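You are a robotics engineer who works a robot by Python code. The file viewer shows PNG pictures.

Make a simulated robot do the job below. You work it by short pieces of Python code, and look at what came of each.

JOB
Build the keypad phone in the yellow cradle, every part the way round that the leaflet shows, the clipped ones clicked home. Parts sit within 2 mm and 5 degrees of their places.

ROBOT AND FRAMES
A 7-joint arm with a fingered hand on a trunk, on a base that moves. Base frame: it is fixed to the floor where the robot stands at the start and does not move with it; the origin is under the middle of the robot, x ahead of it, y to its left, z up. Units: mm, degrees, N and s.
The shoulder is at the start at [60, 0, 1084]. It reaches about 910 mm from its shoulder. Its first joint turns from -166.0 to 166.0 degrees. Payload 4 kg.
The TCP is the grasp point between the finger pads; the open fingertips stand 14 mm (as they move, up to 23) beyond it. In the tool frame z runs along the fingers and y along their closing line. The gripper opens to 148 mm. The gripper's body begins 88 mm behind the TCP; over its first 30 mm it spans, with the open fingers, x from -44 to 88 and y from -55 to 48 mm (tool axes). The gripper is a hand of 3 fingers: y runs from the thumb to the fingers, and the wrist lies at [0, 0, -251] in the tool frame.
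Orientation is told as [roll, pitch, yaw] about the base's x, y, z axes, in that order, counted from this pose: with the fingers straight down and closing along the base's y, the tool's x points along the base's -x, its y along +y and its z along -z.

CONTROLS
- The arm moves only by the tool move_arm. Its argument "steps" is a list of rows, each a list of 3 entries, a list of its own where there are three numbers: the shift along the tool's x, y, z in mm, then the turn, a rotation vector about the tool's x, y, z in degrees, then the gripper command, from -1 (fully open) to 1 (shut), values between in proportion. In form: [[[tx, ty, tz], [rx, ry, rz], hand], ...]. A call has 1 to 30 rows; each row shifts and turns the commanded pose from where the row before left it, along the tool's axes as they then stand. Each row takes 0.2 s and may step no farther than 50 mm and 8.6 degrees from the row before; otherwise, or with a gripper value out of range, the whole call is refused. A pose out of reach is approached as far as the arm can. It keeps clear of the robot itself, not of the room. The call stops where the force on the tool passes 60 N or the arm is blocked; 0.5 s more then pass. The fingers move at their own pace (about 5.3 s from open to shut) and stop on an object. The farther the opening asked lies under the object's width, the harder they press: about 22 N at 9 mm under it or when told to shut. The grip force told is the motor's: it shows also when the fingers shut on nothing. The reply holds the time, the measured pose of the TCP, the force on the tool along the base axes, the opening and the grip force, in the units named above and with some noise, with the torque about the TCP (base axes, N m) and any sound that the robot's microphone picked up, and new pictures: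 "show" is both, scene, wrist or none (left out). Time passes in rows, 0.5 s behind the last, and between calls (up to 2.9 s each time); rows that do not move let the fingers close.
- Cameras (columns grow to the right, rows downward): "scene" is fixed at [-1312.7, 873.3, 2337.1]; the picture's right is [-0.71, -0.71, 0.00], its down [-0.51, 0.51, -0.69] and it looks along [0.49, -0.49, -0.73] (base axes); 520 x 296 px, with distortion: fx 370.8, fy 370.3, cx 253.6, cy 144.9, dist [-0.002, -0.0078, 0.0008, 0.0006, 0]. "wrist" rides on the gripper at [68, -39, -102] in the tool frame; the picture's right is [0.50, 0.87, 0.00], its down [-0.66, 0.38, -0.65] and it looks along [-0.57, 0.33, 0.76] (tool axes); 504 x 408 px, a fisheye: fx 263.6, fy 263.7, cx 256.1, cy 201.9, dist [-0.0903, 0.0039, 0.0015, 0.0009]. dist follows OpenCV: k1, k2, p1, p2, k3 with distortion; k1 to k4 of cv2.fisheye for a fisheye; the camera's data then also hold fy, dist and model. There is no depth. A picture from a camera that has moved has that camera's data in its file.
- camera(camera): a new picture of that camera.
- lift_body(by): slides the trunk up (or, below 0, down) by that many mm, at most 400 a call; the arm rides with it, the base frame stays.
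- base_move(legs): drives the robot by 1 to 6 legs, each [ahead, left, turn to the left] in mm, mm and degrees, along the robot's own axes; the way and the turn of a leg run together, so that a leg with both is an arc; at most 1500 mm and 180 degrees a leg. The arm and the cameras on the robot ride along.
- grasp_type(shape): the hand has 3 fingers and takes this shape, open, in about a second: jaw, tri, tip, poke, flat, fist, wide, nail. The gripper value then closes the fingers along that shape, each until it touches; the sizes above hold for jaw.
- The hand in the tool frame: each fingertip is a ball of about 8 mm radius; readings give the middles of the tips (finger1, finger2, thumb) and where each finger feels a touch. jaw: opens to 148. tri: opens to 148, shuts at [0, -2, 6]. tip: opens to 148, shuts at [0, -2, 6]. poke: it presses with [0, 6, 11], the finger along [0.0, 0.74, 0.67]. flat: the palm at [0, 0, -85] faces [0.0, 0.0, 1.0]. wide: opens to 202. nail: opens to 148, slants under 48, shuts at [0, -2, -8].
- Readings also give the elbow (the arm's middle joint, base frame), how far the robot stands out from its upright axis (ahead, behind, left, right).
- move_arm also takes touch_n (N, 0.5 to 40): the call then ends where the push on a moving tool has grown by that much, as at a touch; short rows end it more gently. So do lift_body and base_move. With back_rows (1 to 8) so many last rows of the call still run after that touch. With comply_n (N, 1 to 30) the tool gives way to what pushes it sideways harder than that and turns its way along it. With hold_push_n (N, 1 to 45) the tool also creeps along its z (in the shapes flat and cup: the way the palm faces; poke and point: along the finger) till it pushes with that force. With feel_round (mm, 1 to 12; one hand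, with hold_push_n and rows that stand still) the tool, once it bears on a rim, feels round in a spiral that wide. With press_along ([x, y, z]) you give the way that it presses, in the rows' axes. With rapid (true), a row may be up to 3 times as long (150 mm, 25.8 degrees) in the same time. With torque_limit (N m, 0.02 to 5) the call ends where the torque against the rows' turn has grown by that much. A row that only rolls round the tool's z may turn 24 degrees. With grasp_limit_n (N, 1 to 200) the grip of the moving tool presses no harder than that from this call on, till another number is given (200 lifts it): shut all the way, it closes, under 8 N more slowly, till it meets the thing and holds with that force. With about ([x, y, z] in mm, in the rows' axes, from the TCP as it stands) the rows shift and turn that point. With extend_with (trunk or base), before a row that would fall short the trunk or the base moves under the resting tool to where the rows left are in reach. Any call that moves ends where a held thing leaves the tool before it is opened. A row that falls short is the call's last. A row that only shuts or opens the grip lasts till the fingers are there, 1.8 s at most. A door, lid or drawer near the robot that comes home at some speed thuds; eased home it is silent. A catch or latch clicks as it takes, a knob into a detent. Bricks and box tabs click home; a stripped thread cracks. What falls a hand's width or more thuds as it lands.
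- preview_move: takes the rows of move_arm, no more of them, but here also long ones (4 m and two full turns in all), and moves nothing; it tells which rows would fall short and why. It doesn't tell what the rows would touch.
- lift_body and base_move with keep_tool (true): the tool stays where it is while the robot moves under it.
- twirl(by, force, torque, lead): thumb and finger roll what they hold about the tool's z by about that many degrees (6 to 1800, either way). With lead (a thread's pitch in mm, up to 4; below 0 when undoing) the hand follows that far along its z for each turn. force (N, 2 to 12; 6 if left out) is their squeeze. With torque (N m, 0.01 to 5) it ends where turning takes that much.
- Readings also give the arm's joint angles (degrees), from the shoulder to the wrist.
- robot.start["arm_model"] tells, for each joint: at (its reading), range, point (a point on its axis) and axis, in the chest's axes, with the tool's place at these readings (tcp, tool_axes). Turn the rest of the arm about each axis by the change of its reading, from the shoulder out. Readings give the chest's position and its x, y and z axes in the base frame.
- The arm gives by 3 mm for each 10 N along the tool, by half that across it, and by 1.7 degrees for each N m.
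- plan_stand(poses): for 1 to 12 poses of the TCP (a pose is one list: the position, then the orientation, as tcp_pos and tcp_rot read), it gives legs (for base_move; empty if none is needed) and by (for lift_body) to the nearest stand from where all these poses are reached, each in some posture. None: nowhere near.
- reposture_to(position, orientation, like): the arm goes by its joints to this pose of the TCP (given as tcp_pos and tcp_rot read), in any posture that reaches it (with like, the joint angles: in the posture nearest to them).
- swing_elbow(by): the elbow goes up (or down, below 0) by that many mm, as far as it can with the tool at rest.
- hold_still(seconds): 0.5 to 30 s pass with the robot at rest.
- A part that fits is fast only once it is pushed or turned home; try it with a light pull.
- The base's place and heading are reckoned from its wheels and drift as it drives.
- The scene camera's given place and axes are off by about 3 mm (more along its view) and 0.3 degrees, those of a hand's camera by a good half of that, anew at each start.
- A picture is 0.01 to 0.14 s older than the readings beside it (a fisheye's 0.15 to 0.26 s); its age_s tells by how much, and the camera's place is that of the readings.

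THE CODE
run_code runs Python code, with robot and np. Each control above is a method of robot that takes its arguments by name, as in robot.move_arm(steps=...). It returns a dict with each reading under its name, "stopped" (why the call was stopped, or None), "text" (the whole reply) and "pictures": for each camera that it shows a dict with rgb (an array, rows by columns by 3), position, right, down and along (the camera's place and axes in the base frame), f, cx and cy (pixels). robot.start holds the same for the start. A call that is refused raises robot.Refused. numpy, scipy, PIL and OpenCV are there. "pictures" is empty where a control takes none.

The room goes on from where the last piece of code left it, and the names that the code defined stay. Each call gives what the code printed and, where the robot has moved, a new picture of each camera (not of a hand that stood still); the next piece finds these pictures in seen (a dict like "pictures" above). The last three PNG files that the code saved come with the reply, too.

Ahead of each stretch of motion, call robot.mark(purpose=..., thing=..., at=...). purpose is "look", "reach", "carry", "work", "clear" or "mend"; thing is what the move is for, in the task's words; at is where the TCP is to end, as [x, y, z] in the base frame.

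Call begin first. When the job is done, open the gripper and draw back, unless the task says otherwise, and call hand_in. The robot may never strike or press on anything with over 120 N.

Request:
begin()

```text
The code runs in /workdir/runs/start0.
time_s: 0.0
tcp_pos: [387.7, 77.5, 1117.2]
tcp_rot: [0.0, -0.1, -0.1]
wrist_force: [0.0, 0.0, -0.5]
wrist_torque: [-0.03, -0.03, 0.02]
width: 147.7
grip_force: 0.1
shape: jaw
fingertips: [[70.8, 41.9, 6.0], [-71.1, 40.7, 5.6], [-0.1, -82.1, 6.5]]
joint angles: [-9.5, -3.4, 3.5, 109.5, 0.2, 73.9, -77.0]
elbow: [73.1, 4.5, 1423.6]
trunk travel left (down, up): [-519.0, 71.0]
robot x, y, heading: [-1.6, -2.4, -0.2]
stands out: [471.0, 285.0, 339.0, 261.0]
chest position: [0.1, 0.5, 1082.7]
chest axes: [[1.0, 0.0, 0.0], [0.0, 1.0, -0.0001], [0.0, 0.0001, 1.0]]
at 0 s; pictures: scene, wrist
```

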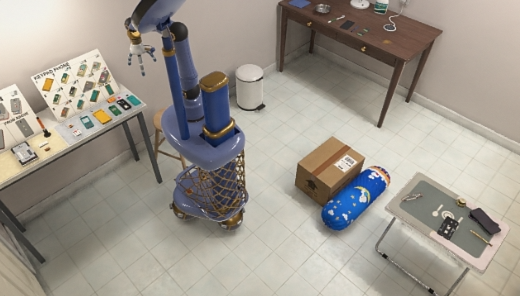

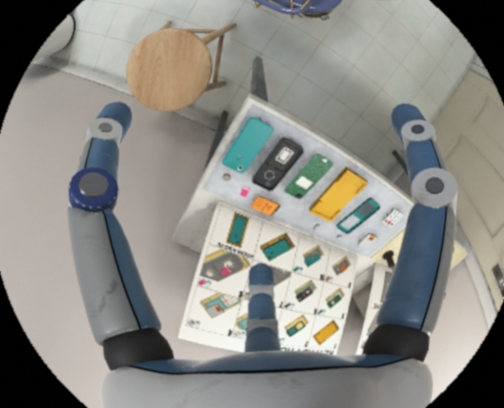

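```python
import cv2, numpy as np
from PIL import Image
s=robot.start
print(s.keys())
for k,v in s.items():
    if k not in('pictures',): print(k,v)
for c,p in s['pictures'].items():
    print(c,{k:v for k,v in p.items() if k!='rgb'})
def zoom(p,box,sc,name):
    im=p['rgb'] if isinstance(p,dict) else p
    x0,y0,x1,y1=box
    Image.fromarray(im[y0:y1,x0:x1]).resize(((x1-x0)*sc,(y1-y0)*sc),Image.LANCZOS).save(name)
zoom(s['pictures']['scene'],(0,20,180,200),6,'a.png')
zoom(s['pictures']['wrist'],(170,90,430,370),4,'b.png')
```

```text
dict_keys(['stopped', 'text', 'time_s', 'tcp_pos', 'tcp_rot', 'wrist_force', 'wrist_torque', 'width', 'grip_force', 'shape', 'fingertips', 'joint angles', 'elbow', 'trunk travel left (down, up)', 'robot x, y, heading', 'stands out', 'chest position', 'chest axes', 'pictures', 'arm_model'])
stopped None
text time_s: 0.0
tcp_pos: [387.7, 77.5, 1117.2]
tcp_rot: [0.0, -0.1, -0.1]
wrist_force: [0.0, 0.0, -0.5]
wrist_torque: [-0.03, -0.03, 0.02]
width: 147.7
grip_force: 0.1
shape: jaw
fingertips: [[70.8, 41.9, 6.0], [-71.1, 40.7, 5.6], [-0.1, -82.1, 6.5]]
joint angles: [-9.5, -3.4, 3.5, 109.5, 0.2, 73.9, -77.0]
elbow: [73.1, 4.5, 1423.6]
trunk travel left (down, up): [-519.0, 71.0]
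robot x, y, heading: [-1.6, -2.4, -0.2]
stands out: [471.0, 285.0, 339.0, 261.0]
chest position: [0.1, 0.5, 1082.7]
chest axes: [[1.0, 0.0, 0.0], [0.0, 1.0, -0.0001], [0.0, 0.0001, 1.0]]
time_s 0.0
tcp_pos [387.7, 77.5, 1117.2]
tcp_rot [0.0, -0.1, -0.1]
wrist_force [0.0, 0.0, -0.5]
wrist_torque [-0.03, -0.03, 0.02]
width 147.7
grip_force 0.1
shape jaw
fingertips [[70.8, 41.9, 6.0], [-71.1, 40.7, 5.6], [-0.1, -82.1, 6.5]]
joint angles [-9.5, -3.4, 3.5, 109.5, 0.2, 73.9, -77.0]
elbow [73.1, 4.5, 1423.6]
trunk travel left (down, up) [-519.0, 71.0]
robot x, y, heading [-1.6, -2.4, -0.2]
stands out [471.0, 285.0, 339.0, 261.0]
chest position [0.1, 0.5, 1082.7]
chest axes [[1.0, 0.0, 0.0], [0.0, 1.0, -0.0001], [0.0, 0.0001, 1.0]]
arm_model {'at': [-9.52, -3.44, 3.47, 109.45, 0.17, 73.94, -77.03], 'range': [[-164.0, 164.0], [-84.0, 118.0], [-147.0, 147.0], [2.0, 147.0], [-164.0, 164.0], [-115.0, 115.0], [-172.0, 172.0]], 'point': [[60.0, -0.1, -161.7], [60.0, -0.1, 0.2], [54.0, -1.1, 101.0], [75.6, 4.7, 338.4], [182.3, 29.4, 344.9], [388.3, 76.6, 284.3], [388.4, 76.6, 214.3]], 'axis': [[0.0, 0.0001, -1.0], [-0.1653, 0.9862, 0.0001], [-0.0592, -0.01, 0.9982], [-0.2247, 0.9744, -0.0036], [0.9369, 0.215, -0.2758], [-0.2238, 0.9746, -0.0006], [0.001, -0.0004, -1.0]], 'slides': [False, False, False, False, False, False, False], 'tcp': [388.6, 76.5, 33.6], 'tool_axes': [[-1.0, 0.0005, -0.001], [0.0005, 1.0, -0.0004], [0.001, -0.0004, -1.0]]}
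scene {'position': array([-1312.7,   873.3,  2337.1]), 'right': array([-0.7057, -0.7085,  0.    ]), 'down': array([-0.5144,  0.5124, -0.6876]), 'along': array([ 0.4871, -0.4852, -0.7261]), 'f': 370.8, 'cx': 253.6, 'cy': 144.9, 'fy': 370.3, 'dist': array([-0.002 , -0.0078,  0.0008,  0.0006,  0.    ]), 'model': 'radial', 'age_s': 0.088}
wrist {'position': array([ 321.5,   38. , 1219.2]), 'right': array([-5.003e-01,  8.658e-01, -4.000e-04]), 'down': array([0.6546, 0.3785, 0.6544]), 'along': array([ 0.5668,  0.3272, -0.7562]), 'f': 263.6, 'cx': 256.1, 'cy': 201.9, 'fy': 263.7, 'dist': array([-0.0903,  0.0039,  0.0015,  0.0009]), 'model': 'fisheye', 'age_s': 0.225}
at 0 s; pictures: a.png, b.png
```

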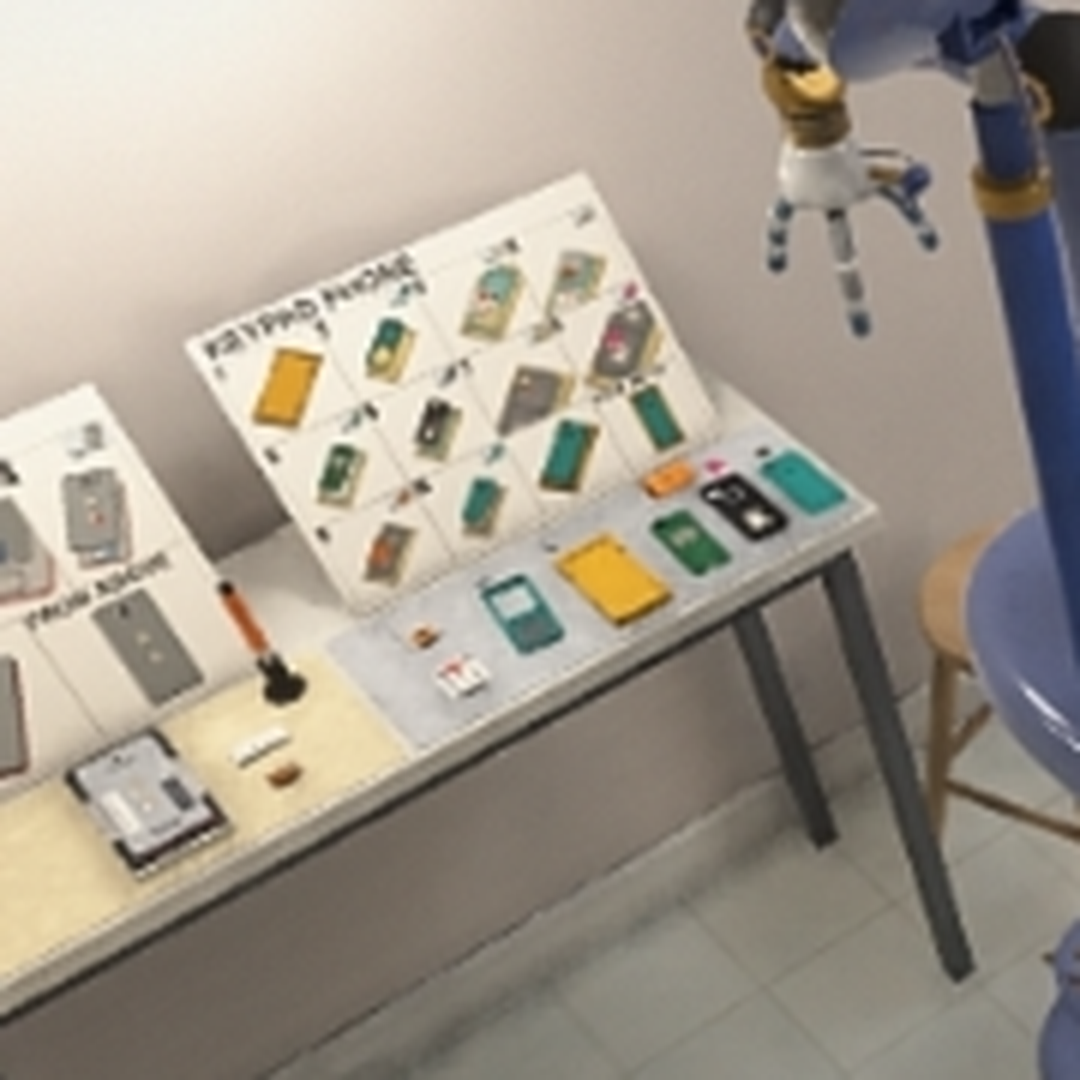

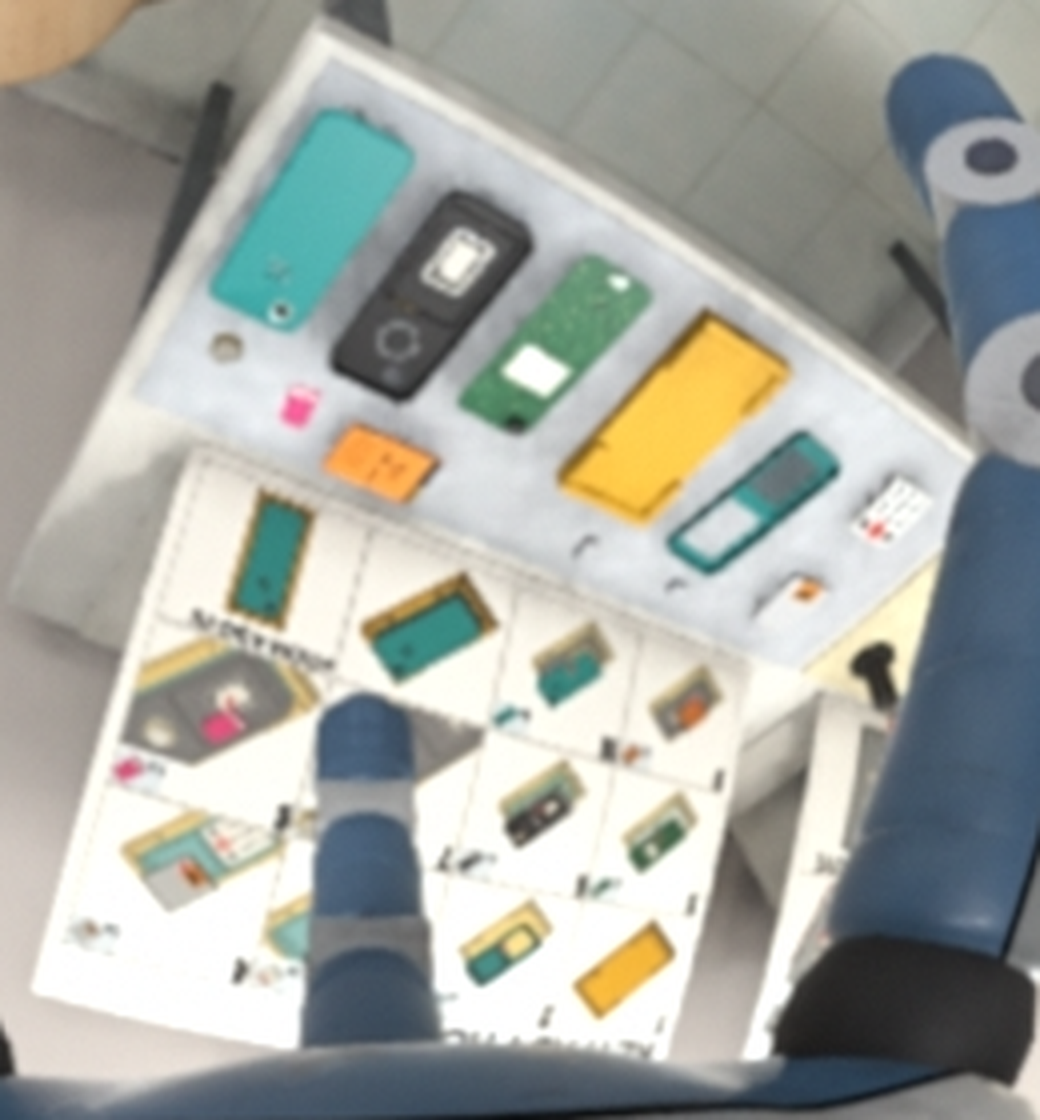

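```python
from scipy.spatial.transform import Rotation as Rot
from scipy.optimize import least_squares
def camR(p): return np.array([p['right'],p['down'],p['along']],float)
def proj(p,P):
    P=np.asarray(P,float); sh=P.shape[:-1]
    X=(P.reshape(-1,3)-p['position'])@camR(p).T
    d=p['dist']
    if p['model']=='fisheye':
        r=np.hypot(X[:,0],X[:,1]); th=np.arctan2(r,X[:,2])
        td=th*(1+d[0]*th**2+d[1]*th**4+d[2]*th**6+d[3]*th**8)
        u=X[:,0]/np.maximum(r,1e-9)*td; v=X[:,1]/np.maximum(r,1e-9)*td
    else:
        x=X[:,0]/X[:,2]; y=X[:,1]/X[:,2]; r2=x*x+y*y
        k=1+d[0]*r2+d[1]*r2**2+d[4]*r2**3
        u=x*k+2*d[2]*x*y+d[3]*(r2+2*x*x); v=y*k+d[2]*(r2+2*y*y)+2*d[3]*x*y
    return np.stack([p['f']*u+p['cx'],p['fy']*v+p['cy']],-1).reshape(sh+(2,))
def ray(p,uv):
    uv=np.asarray(uv,float); sh=uv.shape[:-1]; uv=uv.reshape(-1,2)
    u=(uv[:,0]-p['cx'])/p['f']; v=(uv[:,1]-p['cy'])/p['fy']; d=p['dist']
    if p['model']=='fisheye':
        td=np.hypot(u,v); th=td.copy()
        for _ in range(20):
            f=th*(1+d[0]*th**2+d[1]*th**4+d[2]*th**6+d[3]*th**8)-td
            th-=f/(1+3*d[0]*th**2+5*d[1]*th**4+7*d[2]*th**6+9*d[3]*th**8)
        s_=np.sin(th)/np.maximum(td,1e-9)
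        X=np.stack([u*s_,v*s_,np.cos(th)],-1)
    else:
        q=cv2.undistortPoints(np.stack([u,v],-1)[:,None],np.eye(3),np.array(d))[:,0]
        X=np.c_[q,np.ones(len(q))]; X/=np.linalg.norm(X,axis=1)[:,None]
    return (X@camR(p)).reshape(sh+(3,))
def onz(p,uv,z):
    r=ray(p,uv); t=(z-p['position'][2])/r[...,2]
    return p['position']+r*t[...,None]
def tri(obs):
    A=np.zeros((3,3)); b=np.zeros(3)
    for p,uv in obs:
        r=ray(p,uv); M=np.eye(3)-np.outer(r,r); A+=M; b+=M@p['position']
    P=np.linalg.solve(A,b)
    return P,[np.round(proj(p,P)-uv,1) for p,uv in obs]
np.set_printoptions(precision=2,suppress=True,linewidth=160)
def stack(cam,n=8):
    ps=[robot.camera(camera=cam)['pictures'][cam] for _ in range(n)]
    p=dict(ps[-1]); p['f32']=np.mean([q['rgb'].astype(np.float32) for q in ps],0); p['rgb']=np.clip(p['f32']+.5,0,255).astype(np.uint8)
    for k in('position','right','down','along'): p[k]=np.mean([q[k] for q in ps],0)
    return p
S0=stack('scene'); W0=stack('wrist')
def sz(x,y): return np.array([x/6-.5+0,y/6-.5+20])
def wz(x,y): return np.array([x/4-.5+170,y/4-.5+90])
for n,a,b in [('pink',(714,466),(298,406)),('spk',(764,452),(227,347)),('batt',(670,478),(381,462)),('keys',(460,676),(893,511)),('tablecorner',(882,510),(320,18)),('leaf TR',(582,171),(33,992)),('leafBR',(722,425),(195,448)),('leafBL',(355,615),(750,660)),('cradle',(612,578),(675,418))]:
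    print(n,tri([(S0,sz(*a)),(W0,wz(*b))]))
r=robot.camera(camera='wrist'); print(r['text'])
```

```text
pink (array([608.2 , 177.29, 824.42]), [array([0.4, 0.3]), array([0.3, 1.6])])
spk (array([587.73, 129.55, 829.75]), [array([0.1, 0. ]), array([0.3, 0.4])])
batt (array([611.5 , 225.44, 834.07]), [array([0.4, 0.3]), array([0.2, 1.4])])
keys (array([499.49, 520.72, 823.6 ]), [array([0.5, 0.4]), array([0. , 1.4])])
tablecorner (array([431.93,  89.47, 818.76]), [array([-0.2, -0. ]), array([-0.1, -0.8])])
leaf TR (array([ 806.1 ,  142.12, 1075.13]), [array([0.1, 1.2]), array([-1.8,  2.7])])
leafBR (array([645.48, 141.19, 838.76]), [array([0.4, 0.3]), array([0.3, 1.5])])
leafBL (array([659.31, 552.78, 815.55]), [array([0.9, 0.9]), array([-0.3,  2.6])])
cradle (array([519.99, 344.85, 825.53]), [array([0.7, 0.4]), array([0.2, 2.2])])
taken
at 0 s; pictures: none, as the robot has not moved
```

```python
def planeview(p,O,U,V,w,h,sc,interp=cv2.INTER_CUBIC):
    a=(np.arange(int(w*sc))+.5)/sc; b=(np.arange(int(h*sc))+.5)/sc
    P=np.asarray(O,float)+a[None,:,None]*np.asarray(U,float)+b[:,None,None]*np.asarray(V,float)
    uv=proj(p,P).astype(np.float32)
    im=p.get('f32',p['rgb'].astype(np.float32))
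    return np.clip(cv2.remap(im,uv[...,0],uv[...,1],interp),0,255).astype(np.uint8)
def ortho(p,x0,x1,y0,y1,z,sc,name=None,grid=10,gain=None):
    # picture: up = +x, right = -y
    im=planeview(p,[x1,y1,z],[0,-1,0],[-1,0,0],y1-y0,x1-x0,sc).copy()
    if gain is not None: im=np.clip(255*(im/255.)**gain,0,255).astype(np.uint8)
    if grid:
        for x in range(int(np.ceil(x0/grid))*grid,int(x1)+1,grid):
            v=int(round((x1-x)*sc-.5)); cv2.line(im,(0,v),(8,v),(255,0,0),1); cv2.putText(im,str(x),(10,v+4),0,0.4,(255,0,0),1)
            for y in range(int(np.ceil(y0/grid))*grid,int(y1)+1,grid):
                u=int(round((y1-y)*sc-.5)); cv2.circle(im,(u,v),1,(255,0,0),-1)
        for y in range(int(np.ceil(y0/grid))*grid,int(y1)+1,grid):
            u=int(round((y1-y)*sc-.5)); cv2.line(im,(u,0),(u,8),(255,0,0),1); cv2.putText(im,str(y),(u-12,20),0,0.4,(255,0,0),1)
    if name: Image.fromarray(im).save(name)
    return im
ortho(W0,410,680,70,620,824,2.6,'a.png',grid=50)
ortho(S0,410,680,70,620,824,2.6,'b.png',grid=50)
V=np.array([650-806,0,824-1075.]); L=np.linalg.norm(V); V/=L
Image.fromarray(planeview(W0,np.array([806,570,1075])-V*20,[0,-1,0],V,450,L+30,3)).save('c.png')
```

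```text
at 0 s; pictures: a.png, b.png, c.png
```

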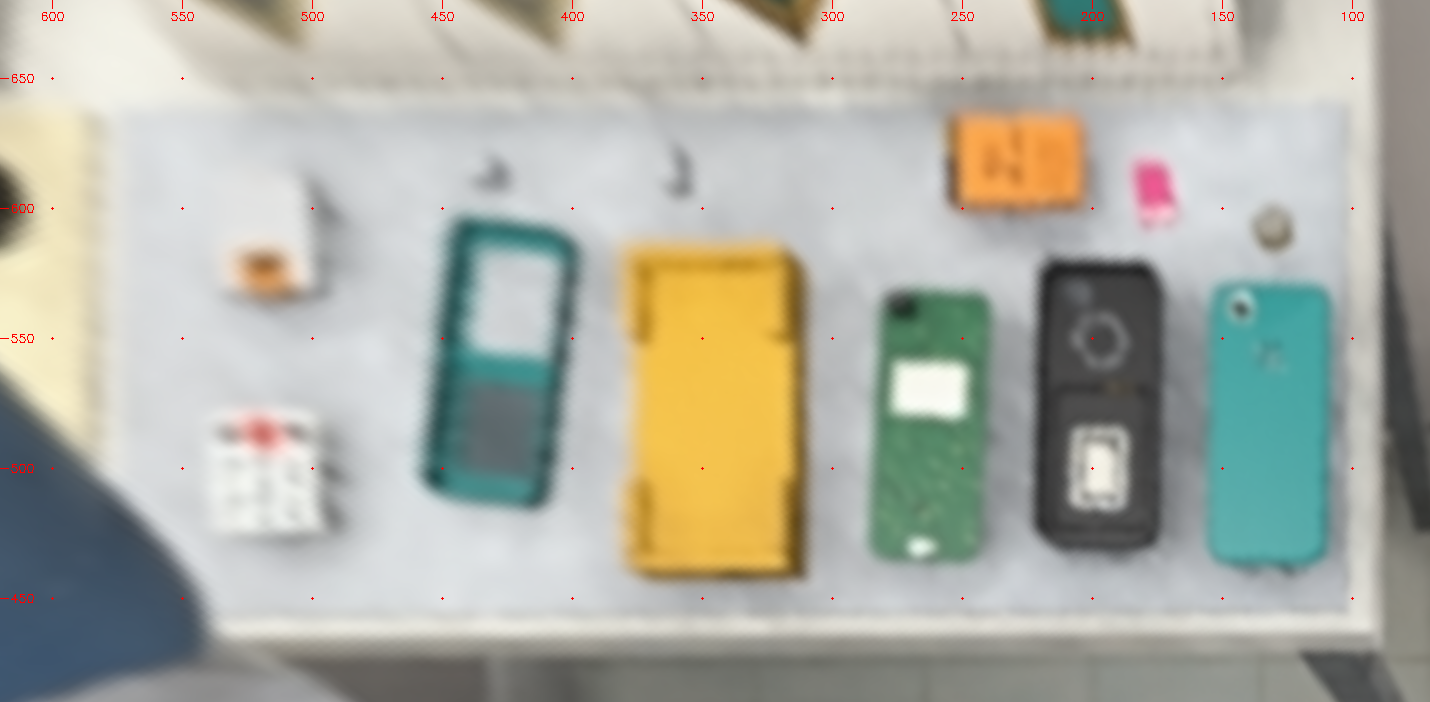

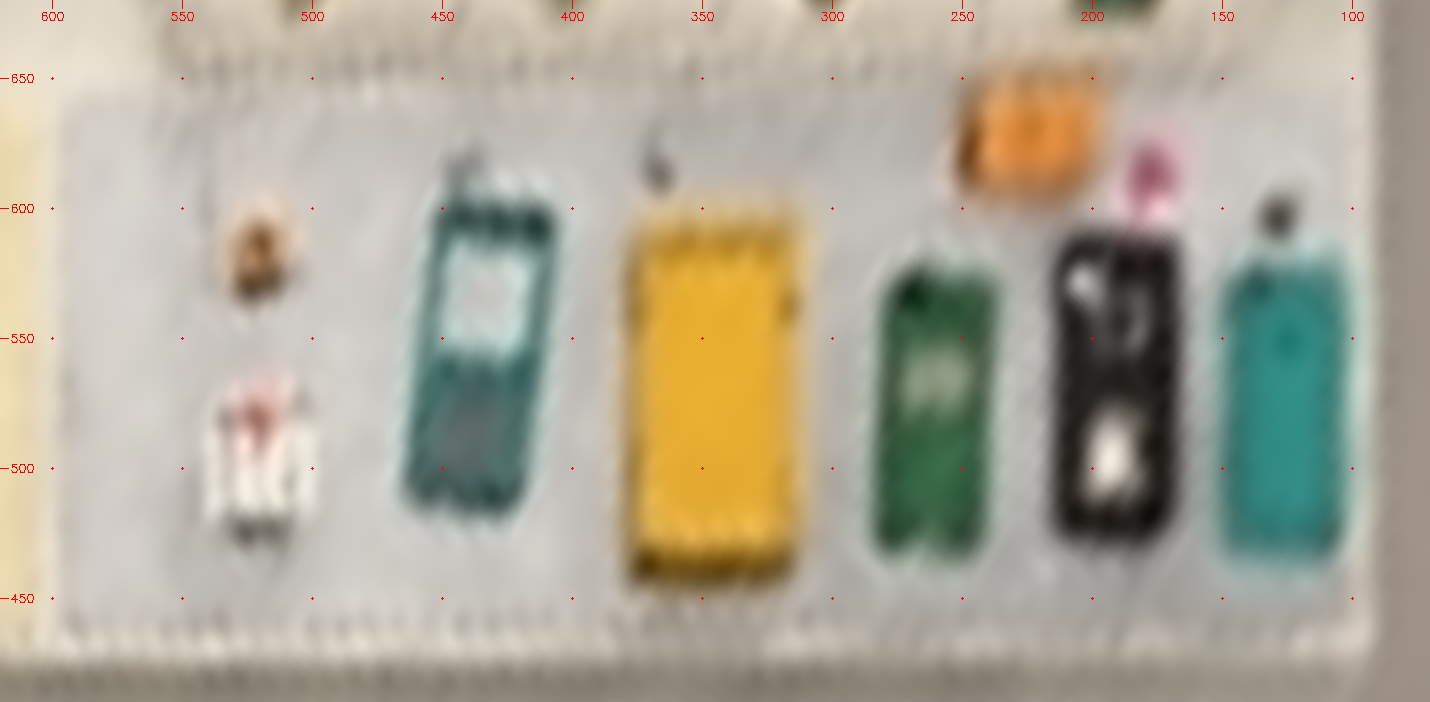

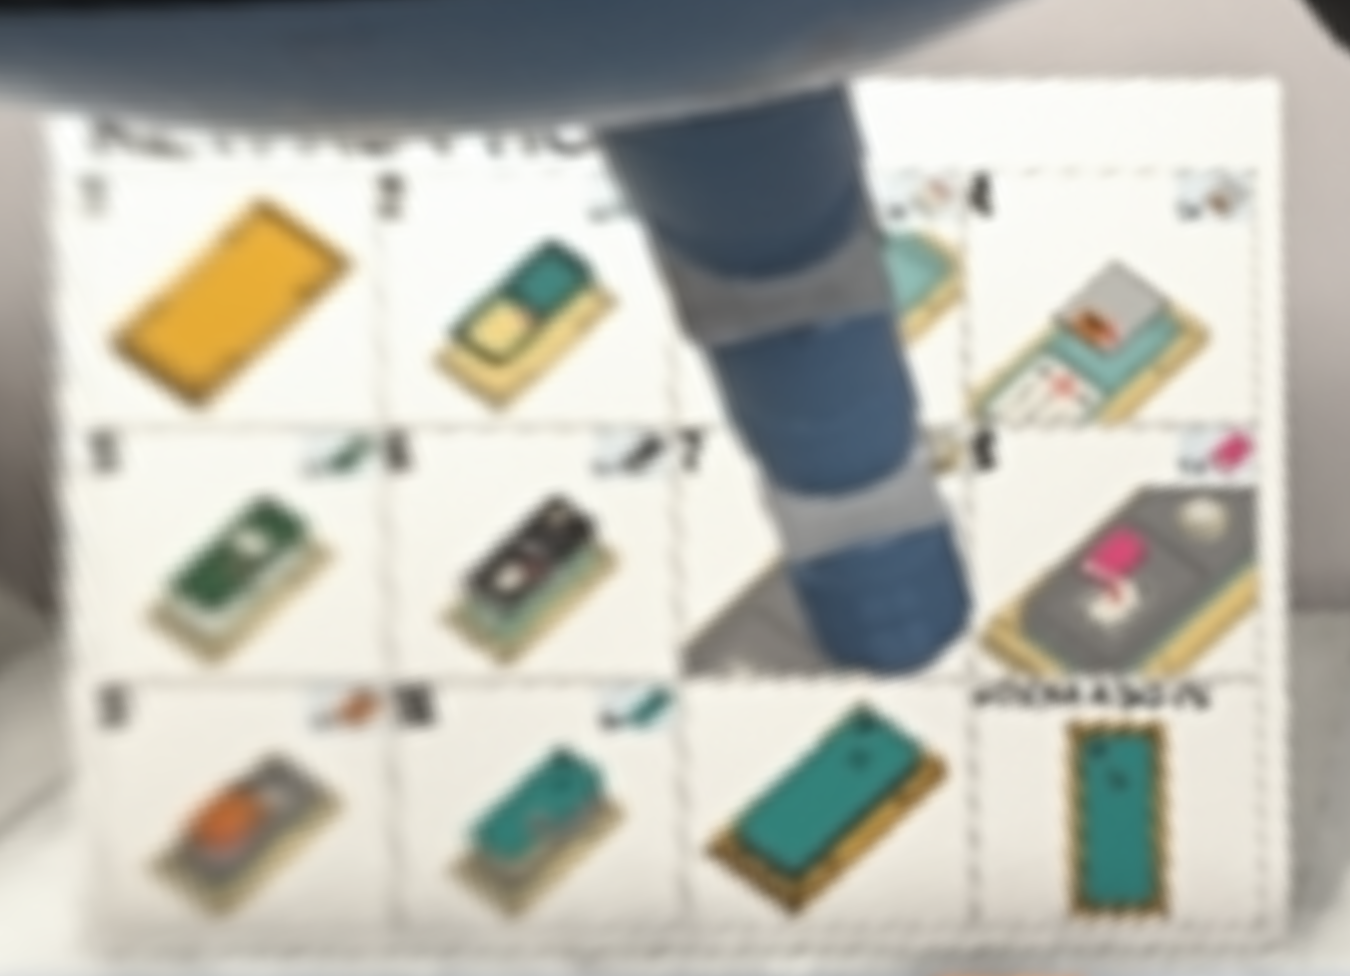

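```python
print(robot.plan_stand(poses=[[590,520,835,0,0,0],[590,130,835,0,0,0],[615,228,835,0,0,-90],[520,345,835,0,0,-180],[500,520,835,0,0,0]])['text'])
robot.mark(purpose="reach",thing="front shell of the phone",at=[388,397,1117])
r=robot.base_move(legs=[[0,320,0]]); print(r['text'])
W1=stack('wrist')
ortho(W1,410,680,70,620,824,2.6,'a.png',grid=50)
Image.fromarray(planeview(W1,np.array([806,570,1075])-V*20,[0,-1,0],V,450,L+30,3)).save('c.png')
```

```text
legs: [[150.0, 150.0, 0.0]]
by: 0.0
time_s: 2.7
tcp_pos: [390.0, 393.3, 1117.6]
tcp_rot: [0.0, 0.0, -0.3]
wrist_force: [0.0, -0.3, 0.1]
wrist_torque: [0.02, -0.02, 0.0]
width: 147.7
grip_force: 0.1
shape: jaw
fingertips: [[70.8, 41.9, 6.0], [-71.1, 40.7, 5.6], [-0.1, -82.1, 6.5]]
joint angles: [-9.5, -3.4, 3.5, 109.4, 0.2, 73.9, -77.0]
elbow: [77.1, 322.7, 1423.0]
trunk travel left (down, up): [-519.0, 71.0]
robot x, y, heading: [3.7, 313.6, -0.2]
stands out: [471.0, 285.0, 339.0, 282.0]
chest position: [1.2, 317.5, 1082.7]
chest axes: [[1.0, -0.0048, 0.0], [0.0048, 1.0, 0.0001], [0.0, -0.0001, 1.0]]
at 3 s; pictures: scene, wrist, a.png, c.png
```

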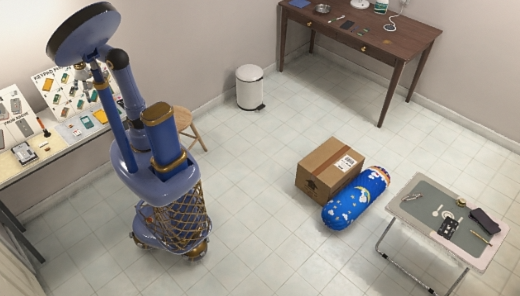

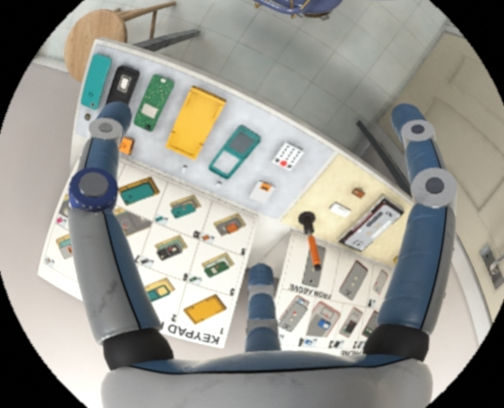

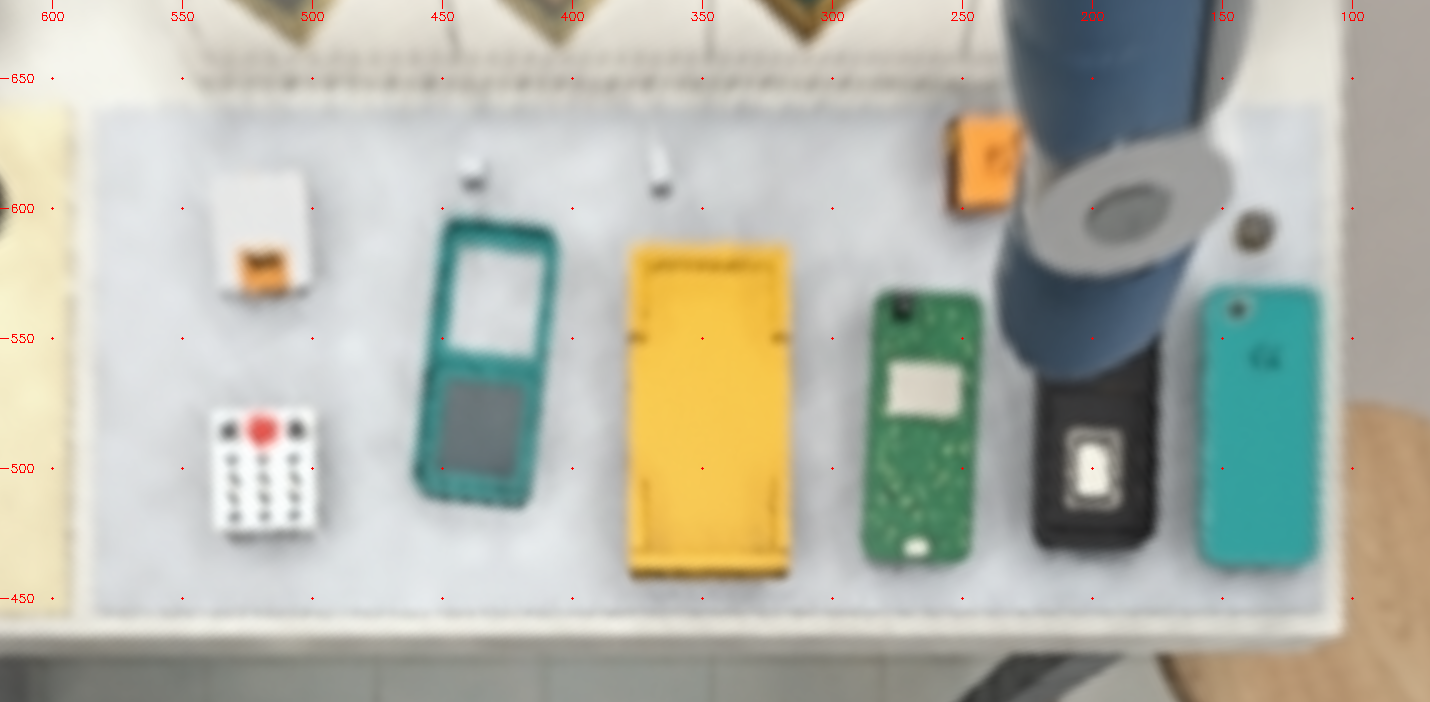

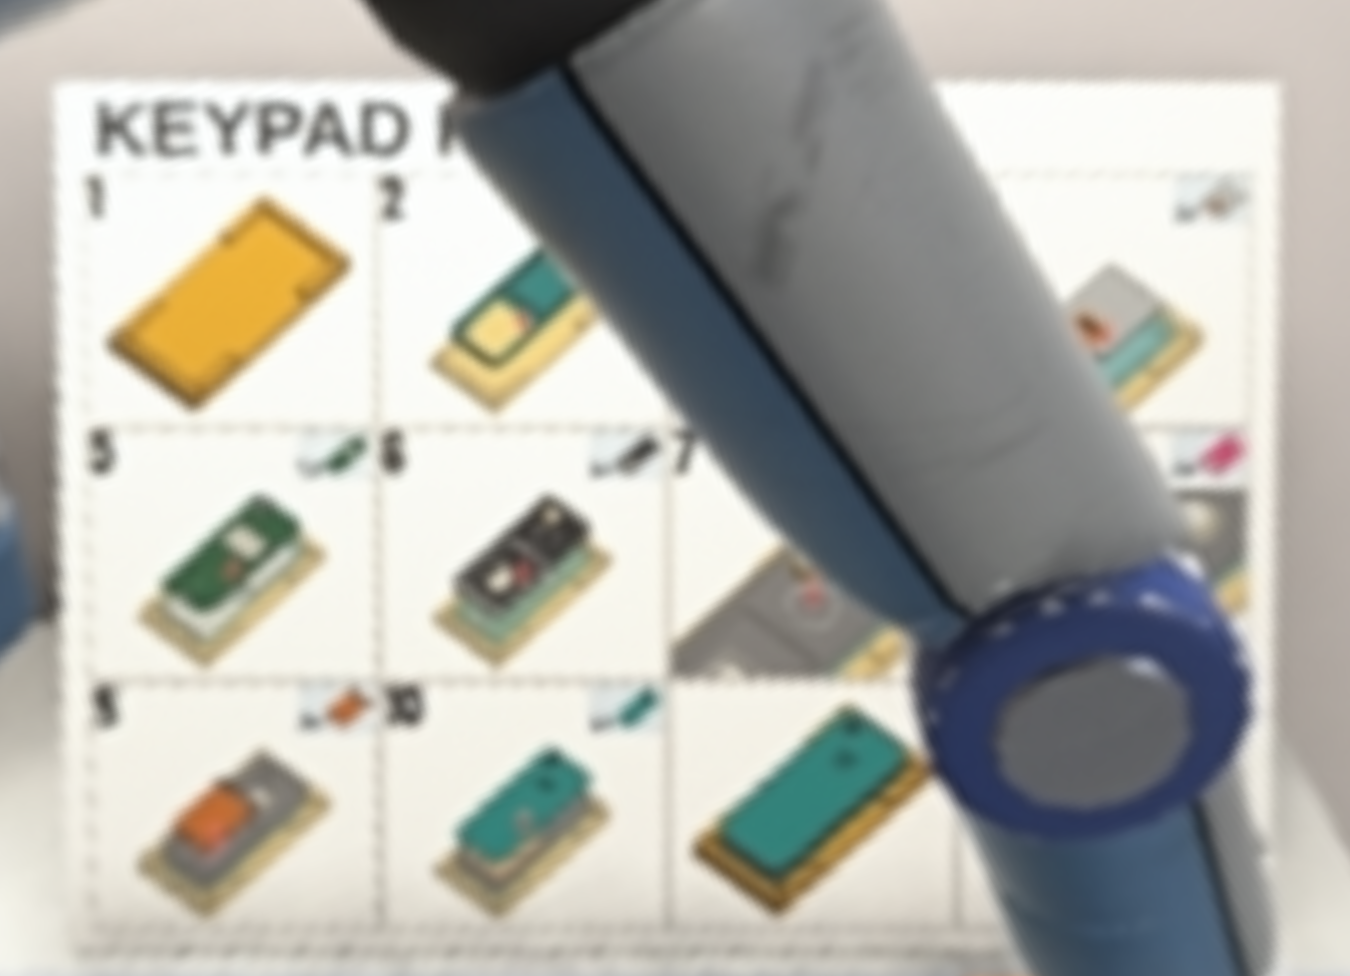

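```python
from scipy.spatial.transform import Slerp
R0=np.diag([-1.,1,-1])
def RM(rpy): return Rot.from_euler('xyz',rpy,degrees=True).as_matrix()@R0
def RPY(R): return Rot.from_matrix(R@R0).as_euler('xyz',degrees=True)
def g_of(w): return float(np.clip(1-2*w/148.,-1,1))
st={'p':np.array(r['tcp_pos'],float),'R':RM(r['tcp_rot']),'g':-1.,'r':r}
LOG=[]
def show(r):
    skip=('elbow','trunk','robot x','stands','chest','shape')
    print(' | '.join(l for l in r['text'].split('\n') if not l.startswith(skip)))
def rows_from(poses,p=None,R=None):
    p=st['p'] if p is None else p; R=st['R'] if R is None else R; rows=[]
    for q,Q,g in poses:
        rows.append([[float(a) for a in R.T@(q-p)],[float(a) for a in Rot.from_matrix(R.T@Q).as_rotvec(degrees=True)],float(g)]); p,R=q,Q
    return rows
def run(poses,**kw):
    r=robot.move_arm(steps=rows_from(poses),**kw); LOG.append(r); st['r']=r; st['g']=poses[-1][2]
    if r['stopped'] or any(k in kw for k in('hold_push_n','comply_n')):
        st['p']=np.array(r['tcp_pos'],float); st['R']=RM(r['tcp_rot'])
    else: st['p'],st['R']=np.array(poses[-1][0],float),poses[-1][1]
    show(r); return r
def path(pts,rpy,g=None,v=40,w=8,n=None,gfrac=0.0,rspan=(0,1)):
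    # smooth (Bezier) way through control points, turning on the way
    g=st['g'] if g is None else g
    P=np.array([st['p']]+[np.array(a,float) for a in pts]); e0=RPY(st['R']); e1=np.array(rpy,float)
    if e0[2]>90: e0[2]-=360
    from math import comb
    k=len(P)-1; t=np.linspace(0,1,400)
    C=sum(comb(k,i)*(t**i*(1-t)**(k-i))[:,None]*P[i] for i in range(k+1))
    s=np.r_[0,np.cumsum(np.linalg.norm(np.diff(C,axis=0),axis=1))]+t*1e-6; s/=s[-1]
    for N in range(n or 1,31):
        u=np.arange(1,N+1)/N; u=0.65*u+0.35*(3*u*u-2*u**3)
        out=[]
        for a in u:
            b=np.clip((a-rspan[0])/(rspan[1]-rspan[0]),0,1)
            out.append((np.array([np.interp(a,s,C[:,j]) for j in range(3)]),RM(e0+(e1-e0)*b),g if a>gfrac else st['g']))
        rw=rows_from(out)
        if max(np.linalg.norm(x[0]) for x in rw)<=v and max(np.linalg.norm(x[1]) for x in rw)<=w: break
    return out
CAM=np.array([68,-39,-102.])
Rl=Rot.from_euler('y',-17,degrees=True).as_matrix()@RM([0,0,-30])
tl=np.array([478,347,1110])-Rl@CAM; print(tl,RPY(Rl))
robot.mark(purpose="look",thing="leaflet",at=[float(a) for a in tl])
r=run(path([tl],RPY(Rl)))
W2=stack('wrist',12)
Image.fromarray(planeview(W2,np.array([806,570,1075])-V*20,[0,-1,0],V,450,L+30,3.4)).save('c.png')
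ortho(W2,410,680,70,620,824,2.6,'a.png',grid=50)
```

```text
[ 582.79  346.77 1035.38] [  8.69 -14.67 -31.12]
time_s: 4.5 | tcp_pos: [583.8, 344.6, 1037.0] | tcp_rot: [8.6, -14.7, -31.2] | wrist_force: [0.1, -0.1, 0.4] | wrist_torque: [-0.03, -0.01, 0.0] | width: 147.7 | grip_force: 0.1 | fingertips: [[70.8, 41.9, 6.0], [-71.1, 40.7, 5.6], [-0.1, -82.1, 6.5]] | joint angles: [-6.1, 19.2, -2.8, 97.7, -0.1, 46.2, -56.7] | joints allow a turn about the tool's z of: [270.0, -160.0]
at 4 s; pictures: scene, wrist, c.png, a.png
```

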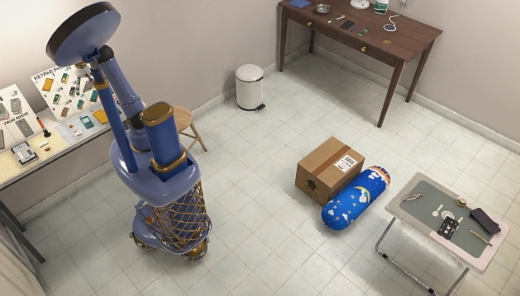

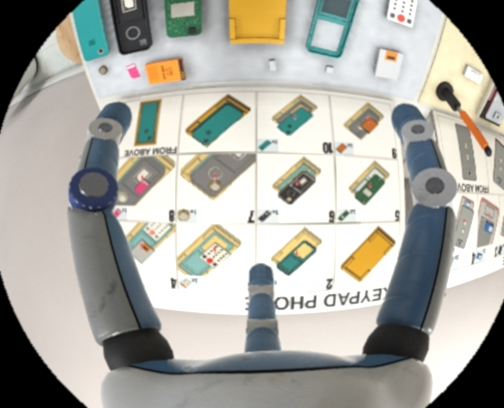

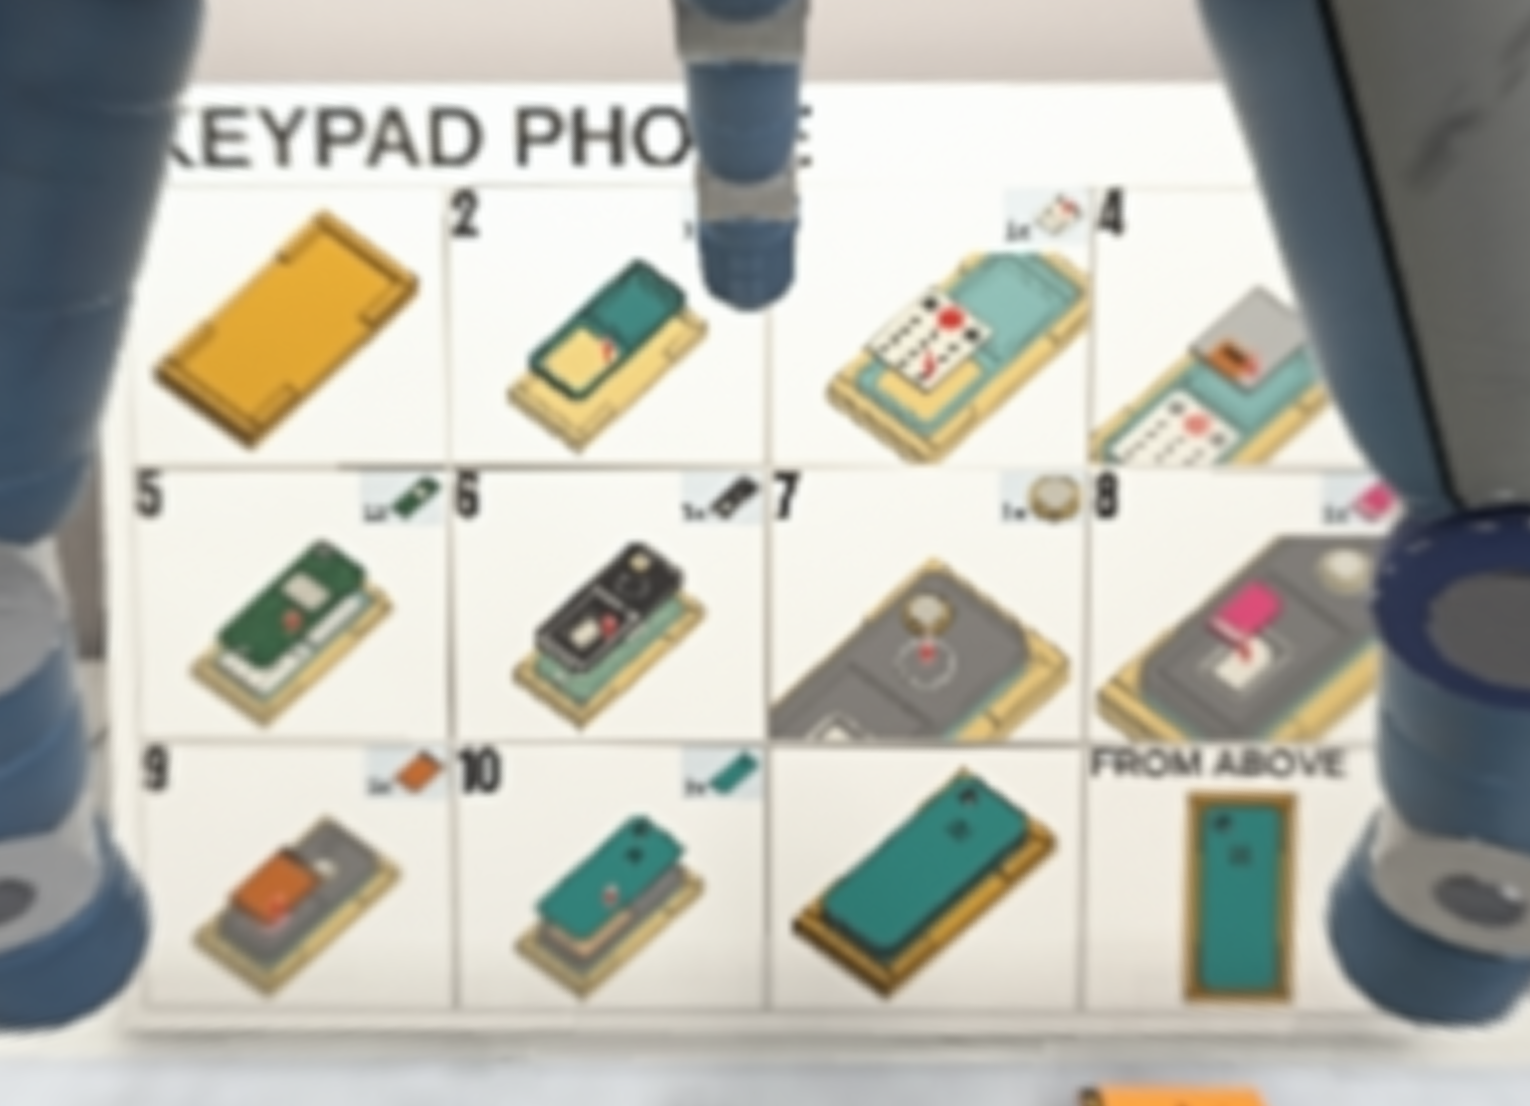

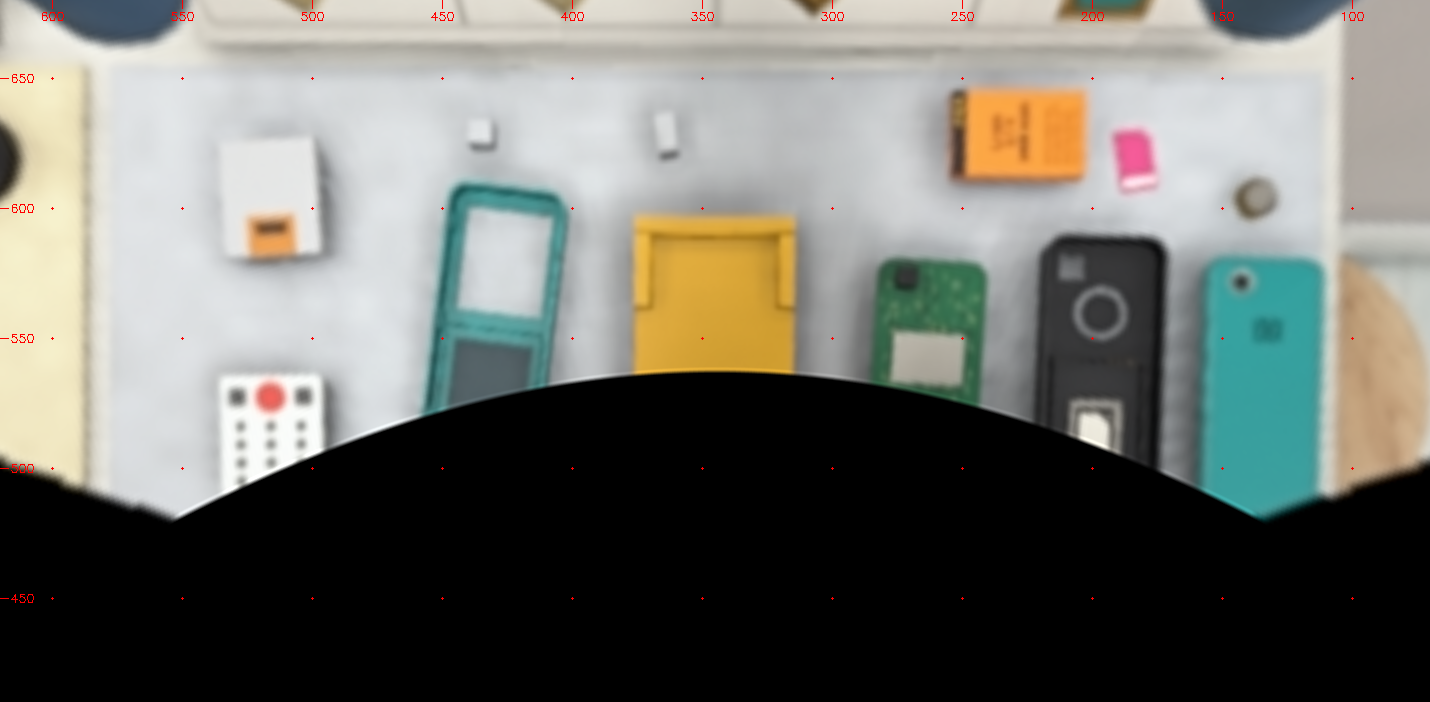

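```python
W2b=stack('wrist',12)
for p in (W1,W2,seen['wrist'],W2b): print({k:v for k,v in p.items() if k not in('rgb','f32')})
print(np.abs(W2b['f32']-W2['f32']).mean(), np.abs(seen['wrist']['rgb']-W2b['f32']).mean())
ortho(W2b,480,680,70,620,824,2.6,'a.png',grid=50)
Image.fromarray(planeview(W2b,np.array([806,570,1075])-V*20,[0,-1,0],V,450,L+30,3.4)).save('c.png')
rr=robot.camera(camera='wrist'); print(rr.keys())
```

```text
{'position': array([ 321.5,  353.7, 1218.9]), 'right': array([-0.5 ,  0.87, -0.  ]), 'down': array([0.66, 0.38, 0.65]), 'along': array([ 0.57,  0.32, -0.76]), 'f': 263.6, 'cx': 256.1, 'cy': 201.9, 'fy': 263.7, 'dist': array([-0.09,  0.  ,  0.  ,  0.  ]), 'model': 'fisheye', 'age_s': 0.243}
{'position': array([ 479.7,  345.1, 1112.1]), 'right': array([ 0.,  1., -0.]), 'down': array([0.53, 0.  , 0.85]), 'along': array([ 0.85, -0.  , -0.53]), 'f': 263.6, 'cx': 256.1, 'cy': 201.9, 'fy': 263.7, 'dist': array([-0.09,  0.  ,  0.  ,  0.  ]), 'model': 'fisheye', 'age_s': 0.226}
{'position': array([ 479.7,  345.1, 1112.1]), 'right': array([-0.,  1., -0.]), 'down': array([0.53, 0.  , 0.85]), 'along': array([ 0.85, -0.  , -0.53]), 'f': 263.6, 'cx': 256.1, 'cy': 201.9, 'fy': 263.7, 'dist': array([-0.09,  0.  ,  0.  ,  0.  ]), 'model': 'fisheye', 'age_s': 0.226}
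{'position': array([ 479.7,  345.1, 1112.1]), 'right': array([ 0.,  1., -0.]), 'down': array([0.53, 0.  , 0.85]), 'along': array([ 0.85, -0.  , -0.53]), 'f': 263.6, 'cx': 256.1, 'cy': 201.9, 'fy': 263.7, 'dist': array([-0.09,  0.  ,  0.  ,  0.  ]), 'model': 'fisheye', 'age_s': 0.226}
1.7680377 6.7536554
dict_keys(['stopped', 'text', 'taken', 'pictures'])
at 4 s; pictures: a.png, c.png
```

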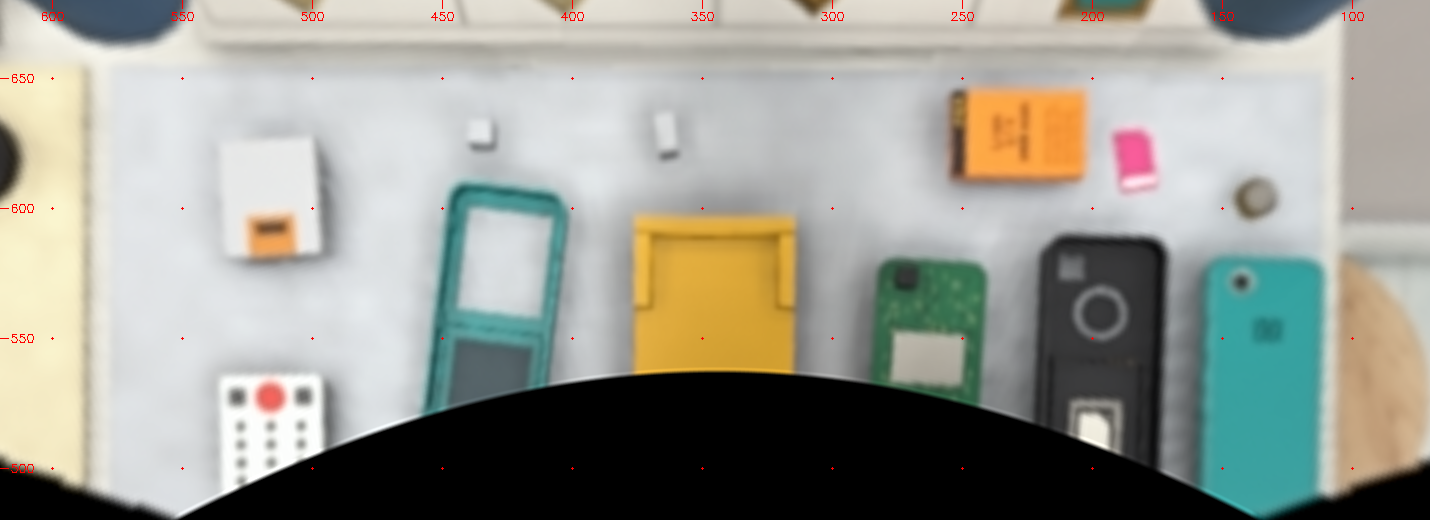

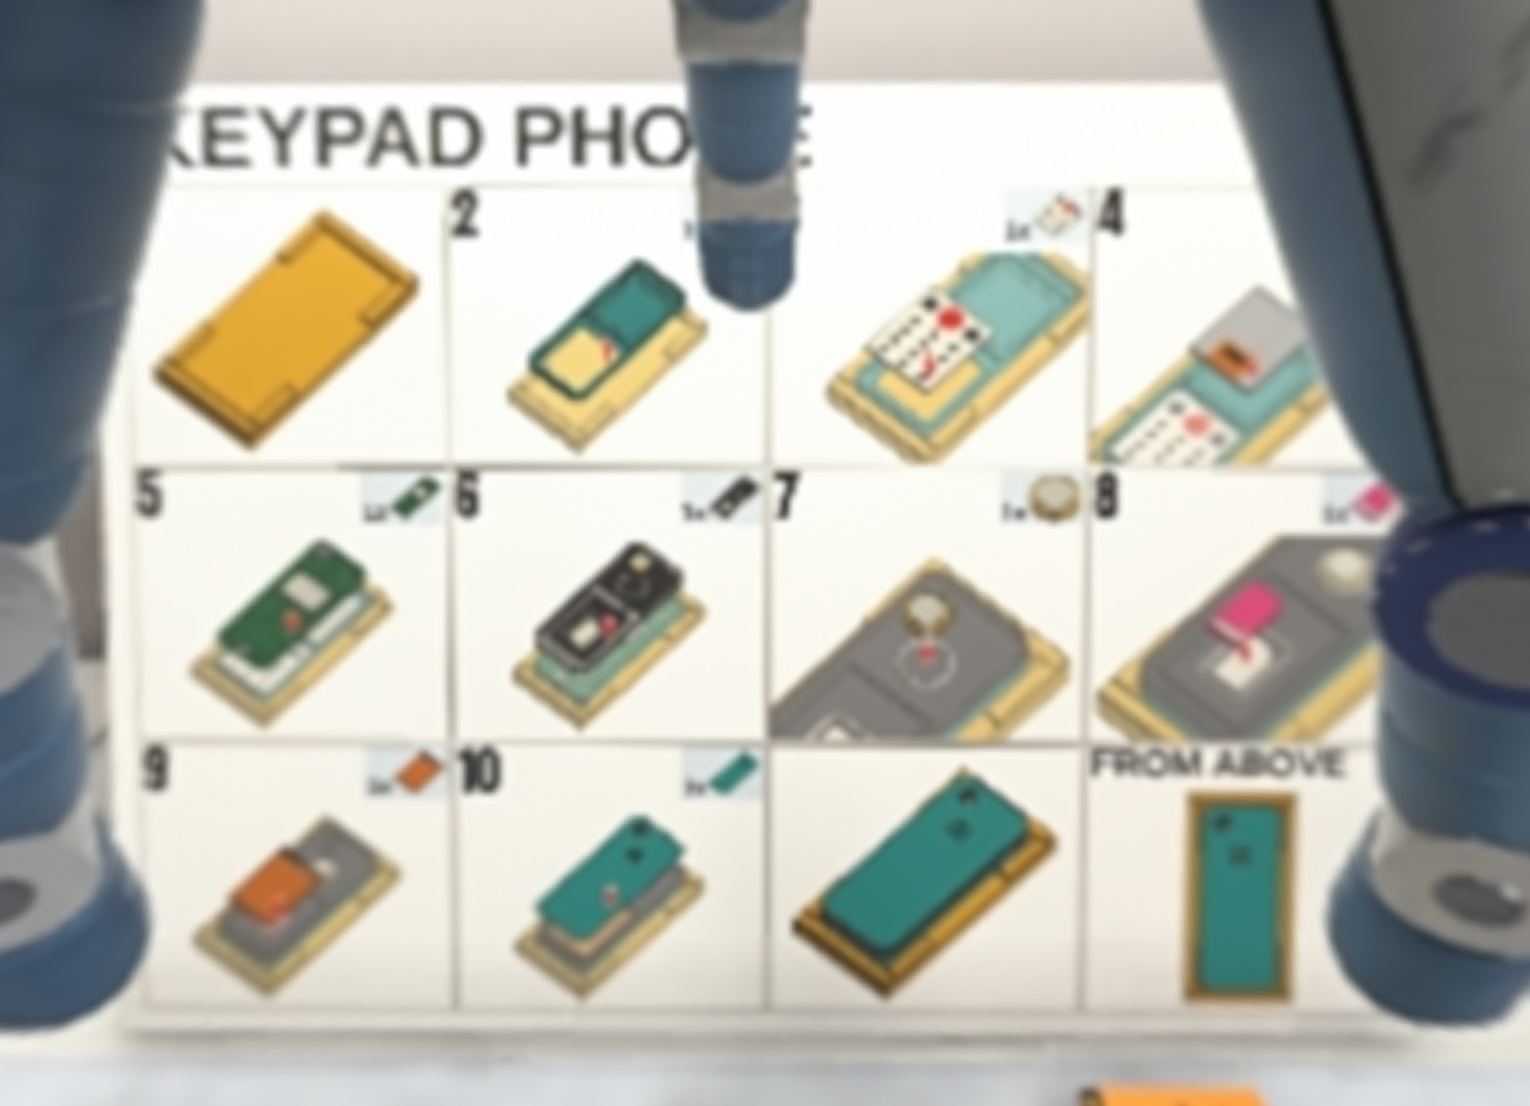

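```python
r=robot.hold_still(seconds=0.5); show(r)
W2=stack('wrist',12); print(W2['position'])
ortho(W2,480,680,70,620,824,2.6,'a.png',grid=50)
Image.fromarray(planeview(W2,np.array([806,570,1075])-V*20,[0,-1,0],V,450,L+30,3.4)).save('c.png')
```

```text
time_s: 5.0 | tcp_pos: [583.6, 344.9, 1037.0] | tcp_rot: [8.7, -14.8, -30.9] | wrist_force: [0.0, 0.5, 0.2] | mean force: [0.01, 0.3, -0.37] | wrist_torque: [-0.04, -0.01, 0.0] | width: 147.7 | grip_force: 0.2 | fingertips: [[70.8, 41.9, 6.0], [-71.1, 40.7, 5.6], [-0.1, -82.1, 6.5]] | joint angles: [-6.1, 19.0, -2.8, 97.9, -0.2, 46.0, -56.6]
[ 478.1  344.7 1111.8]
at 5 s; pictures: scene, wrist, a.png, c.png
```

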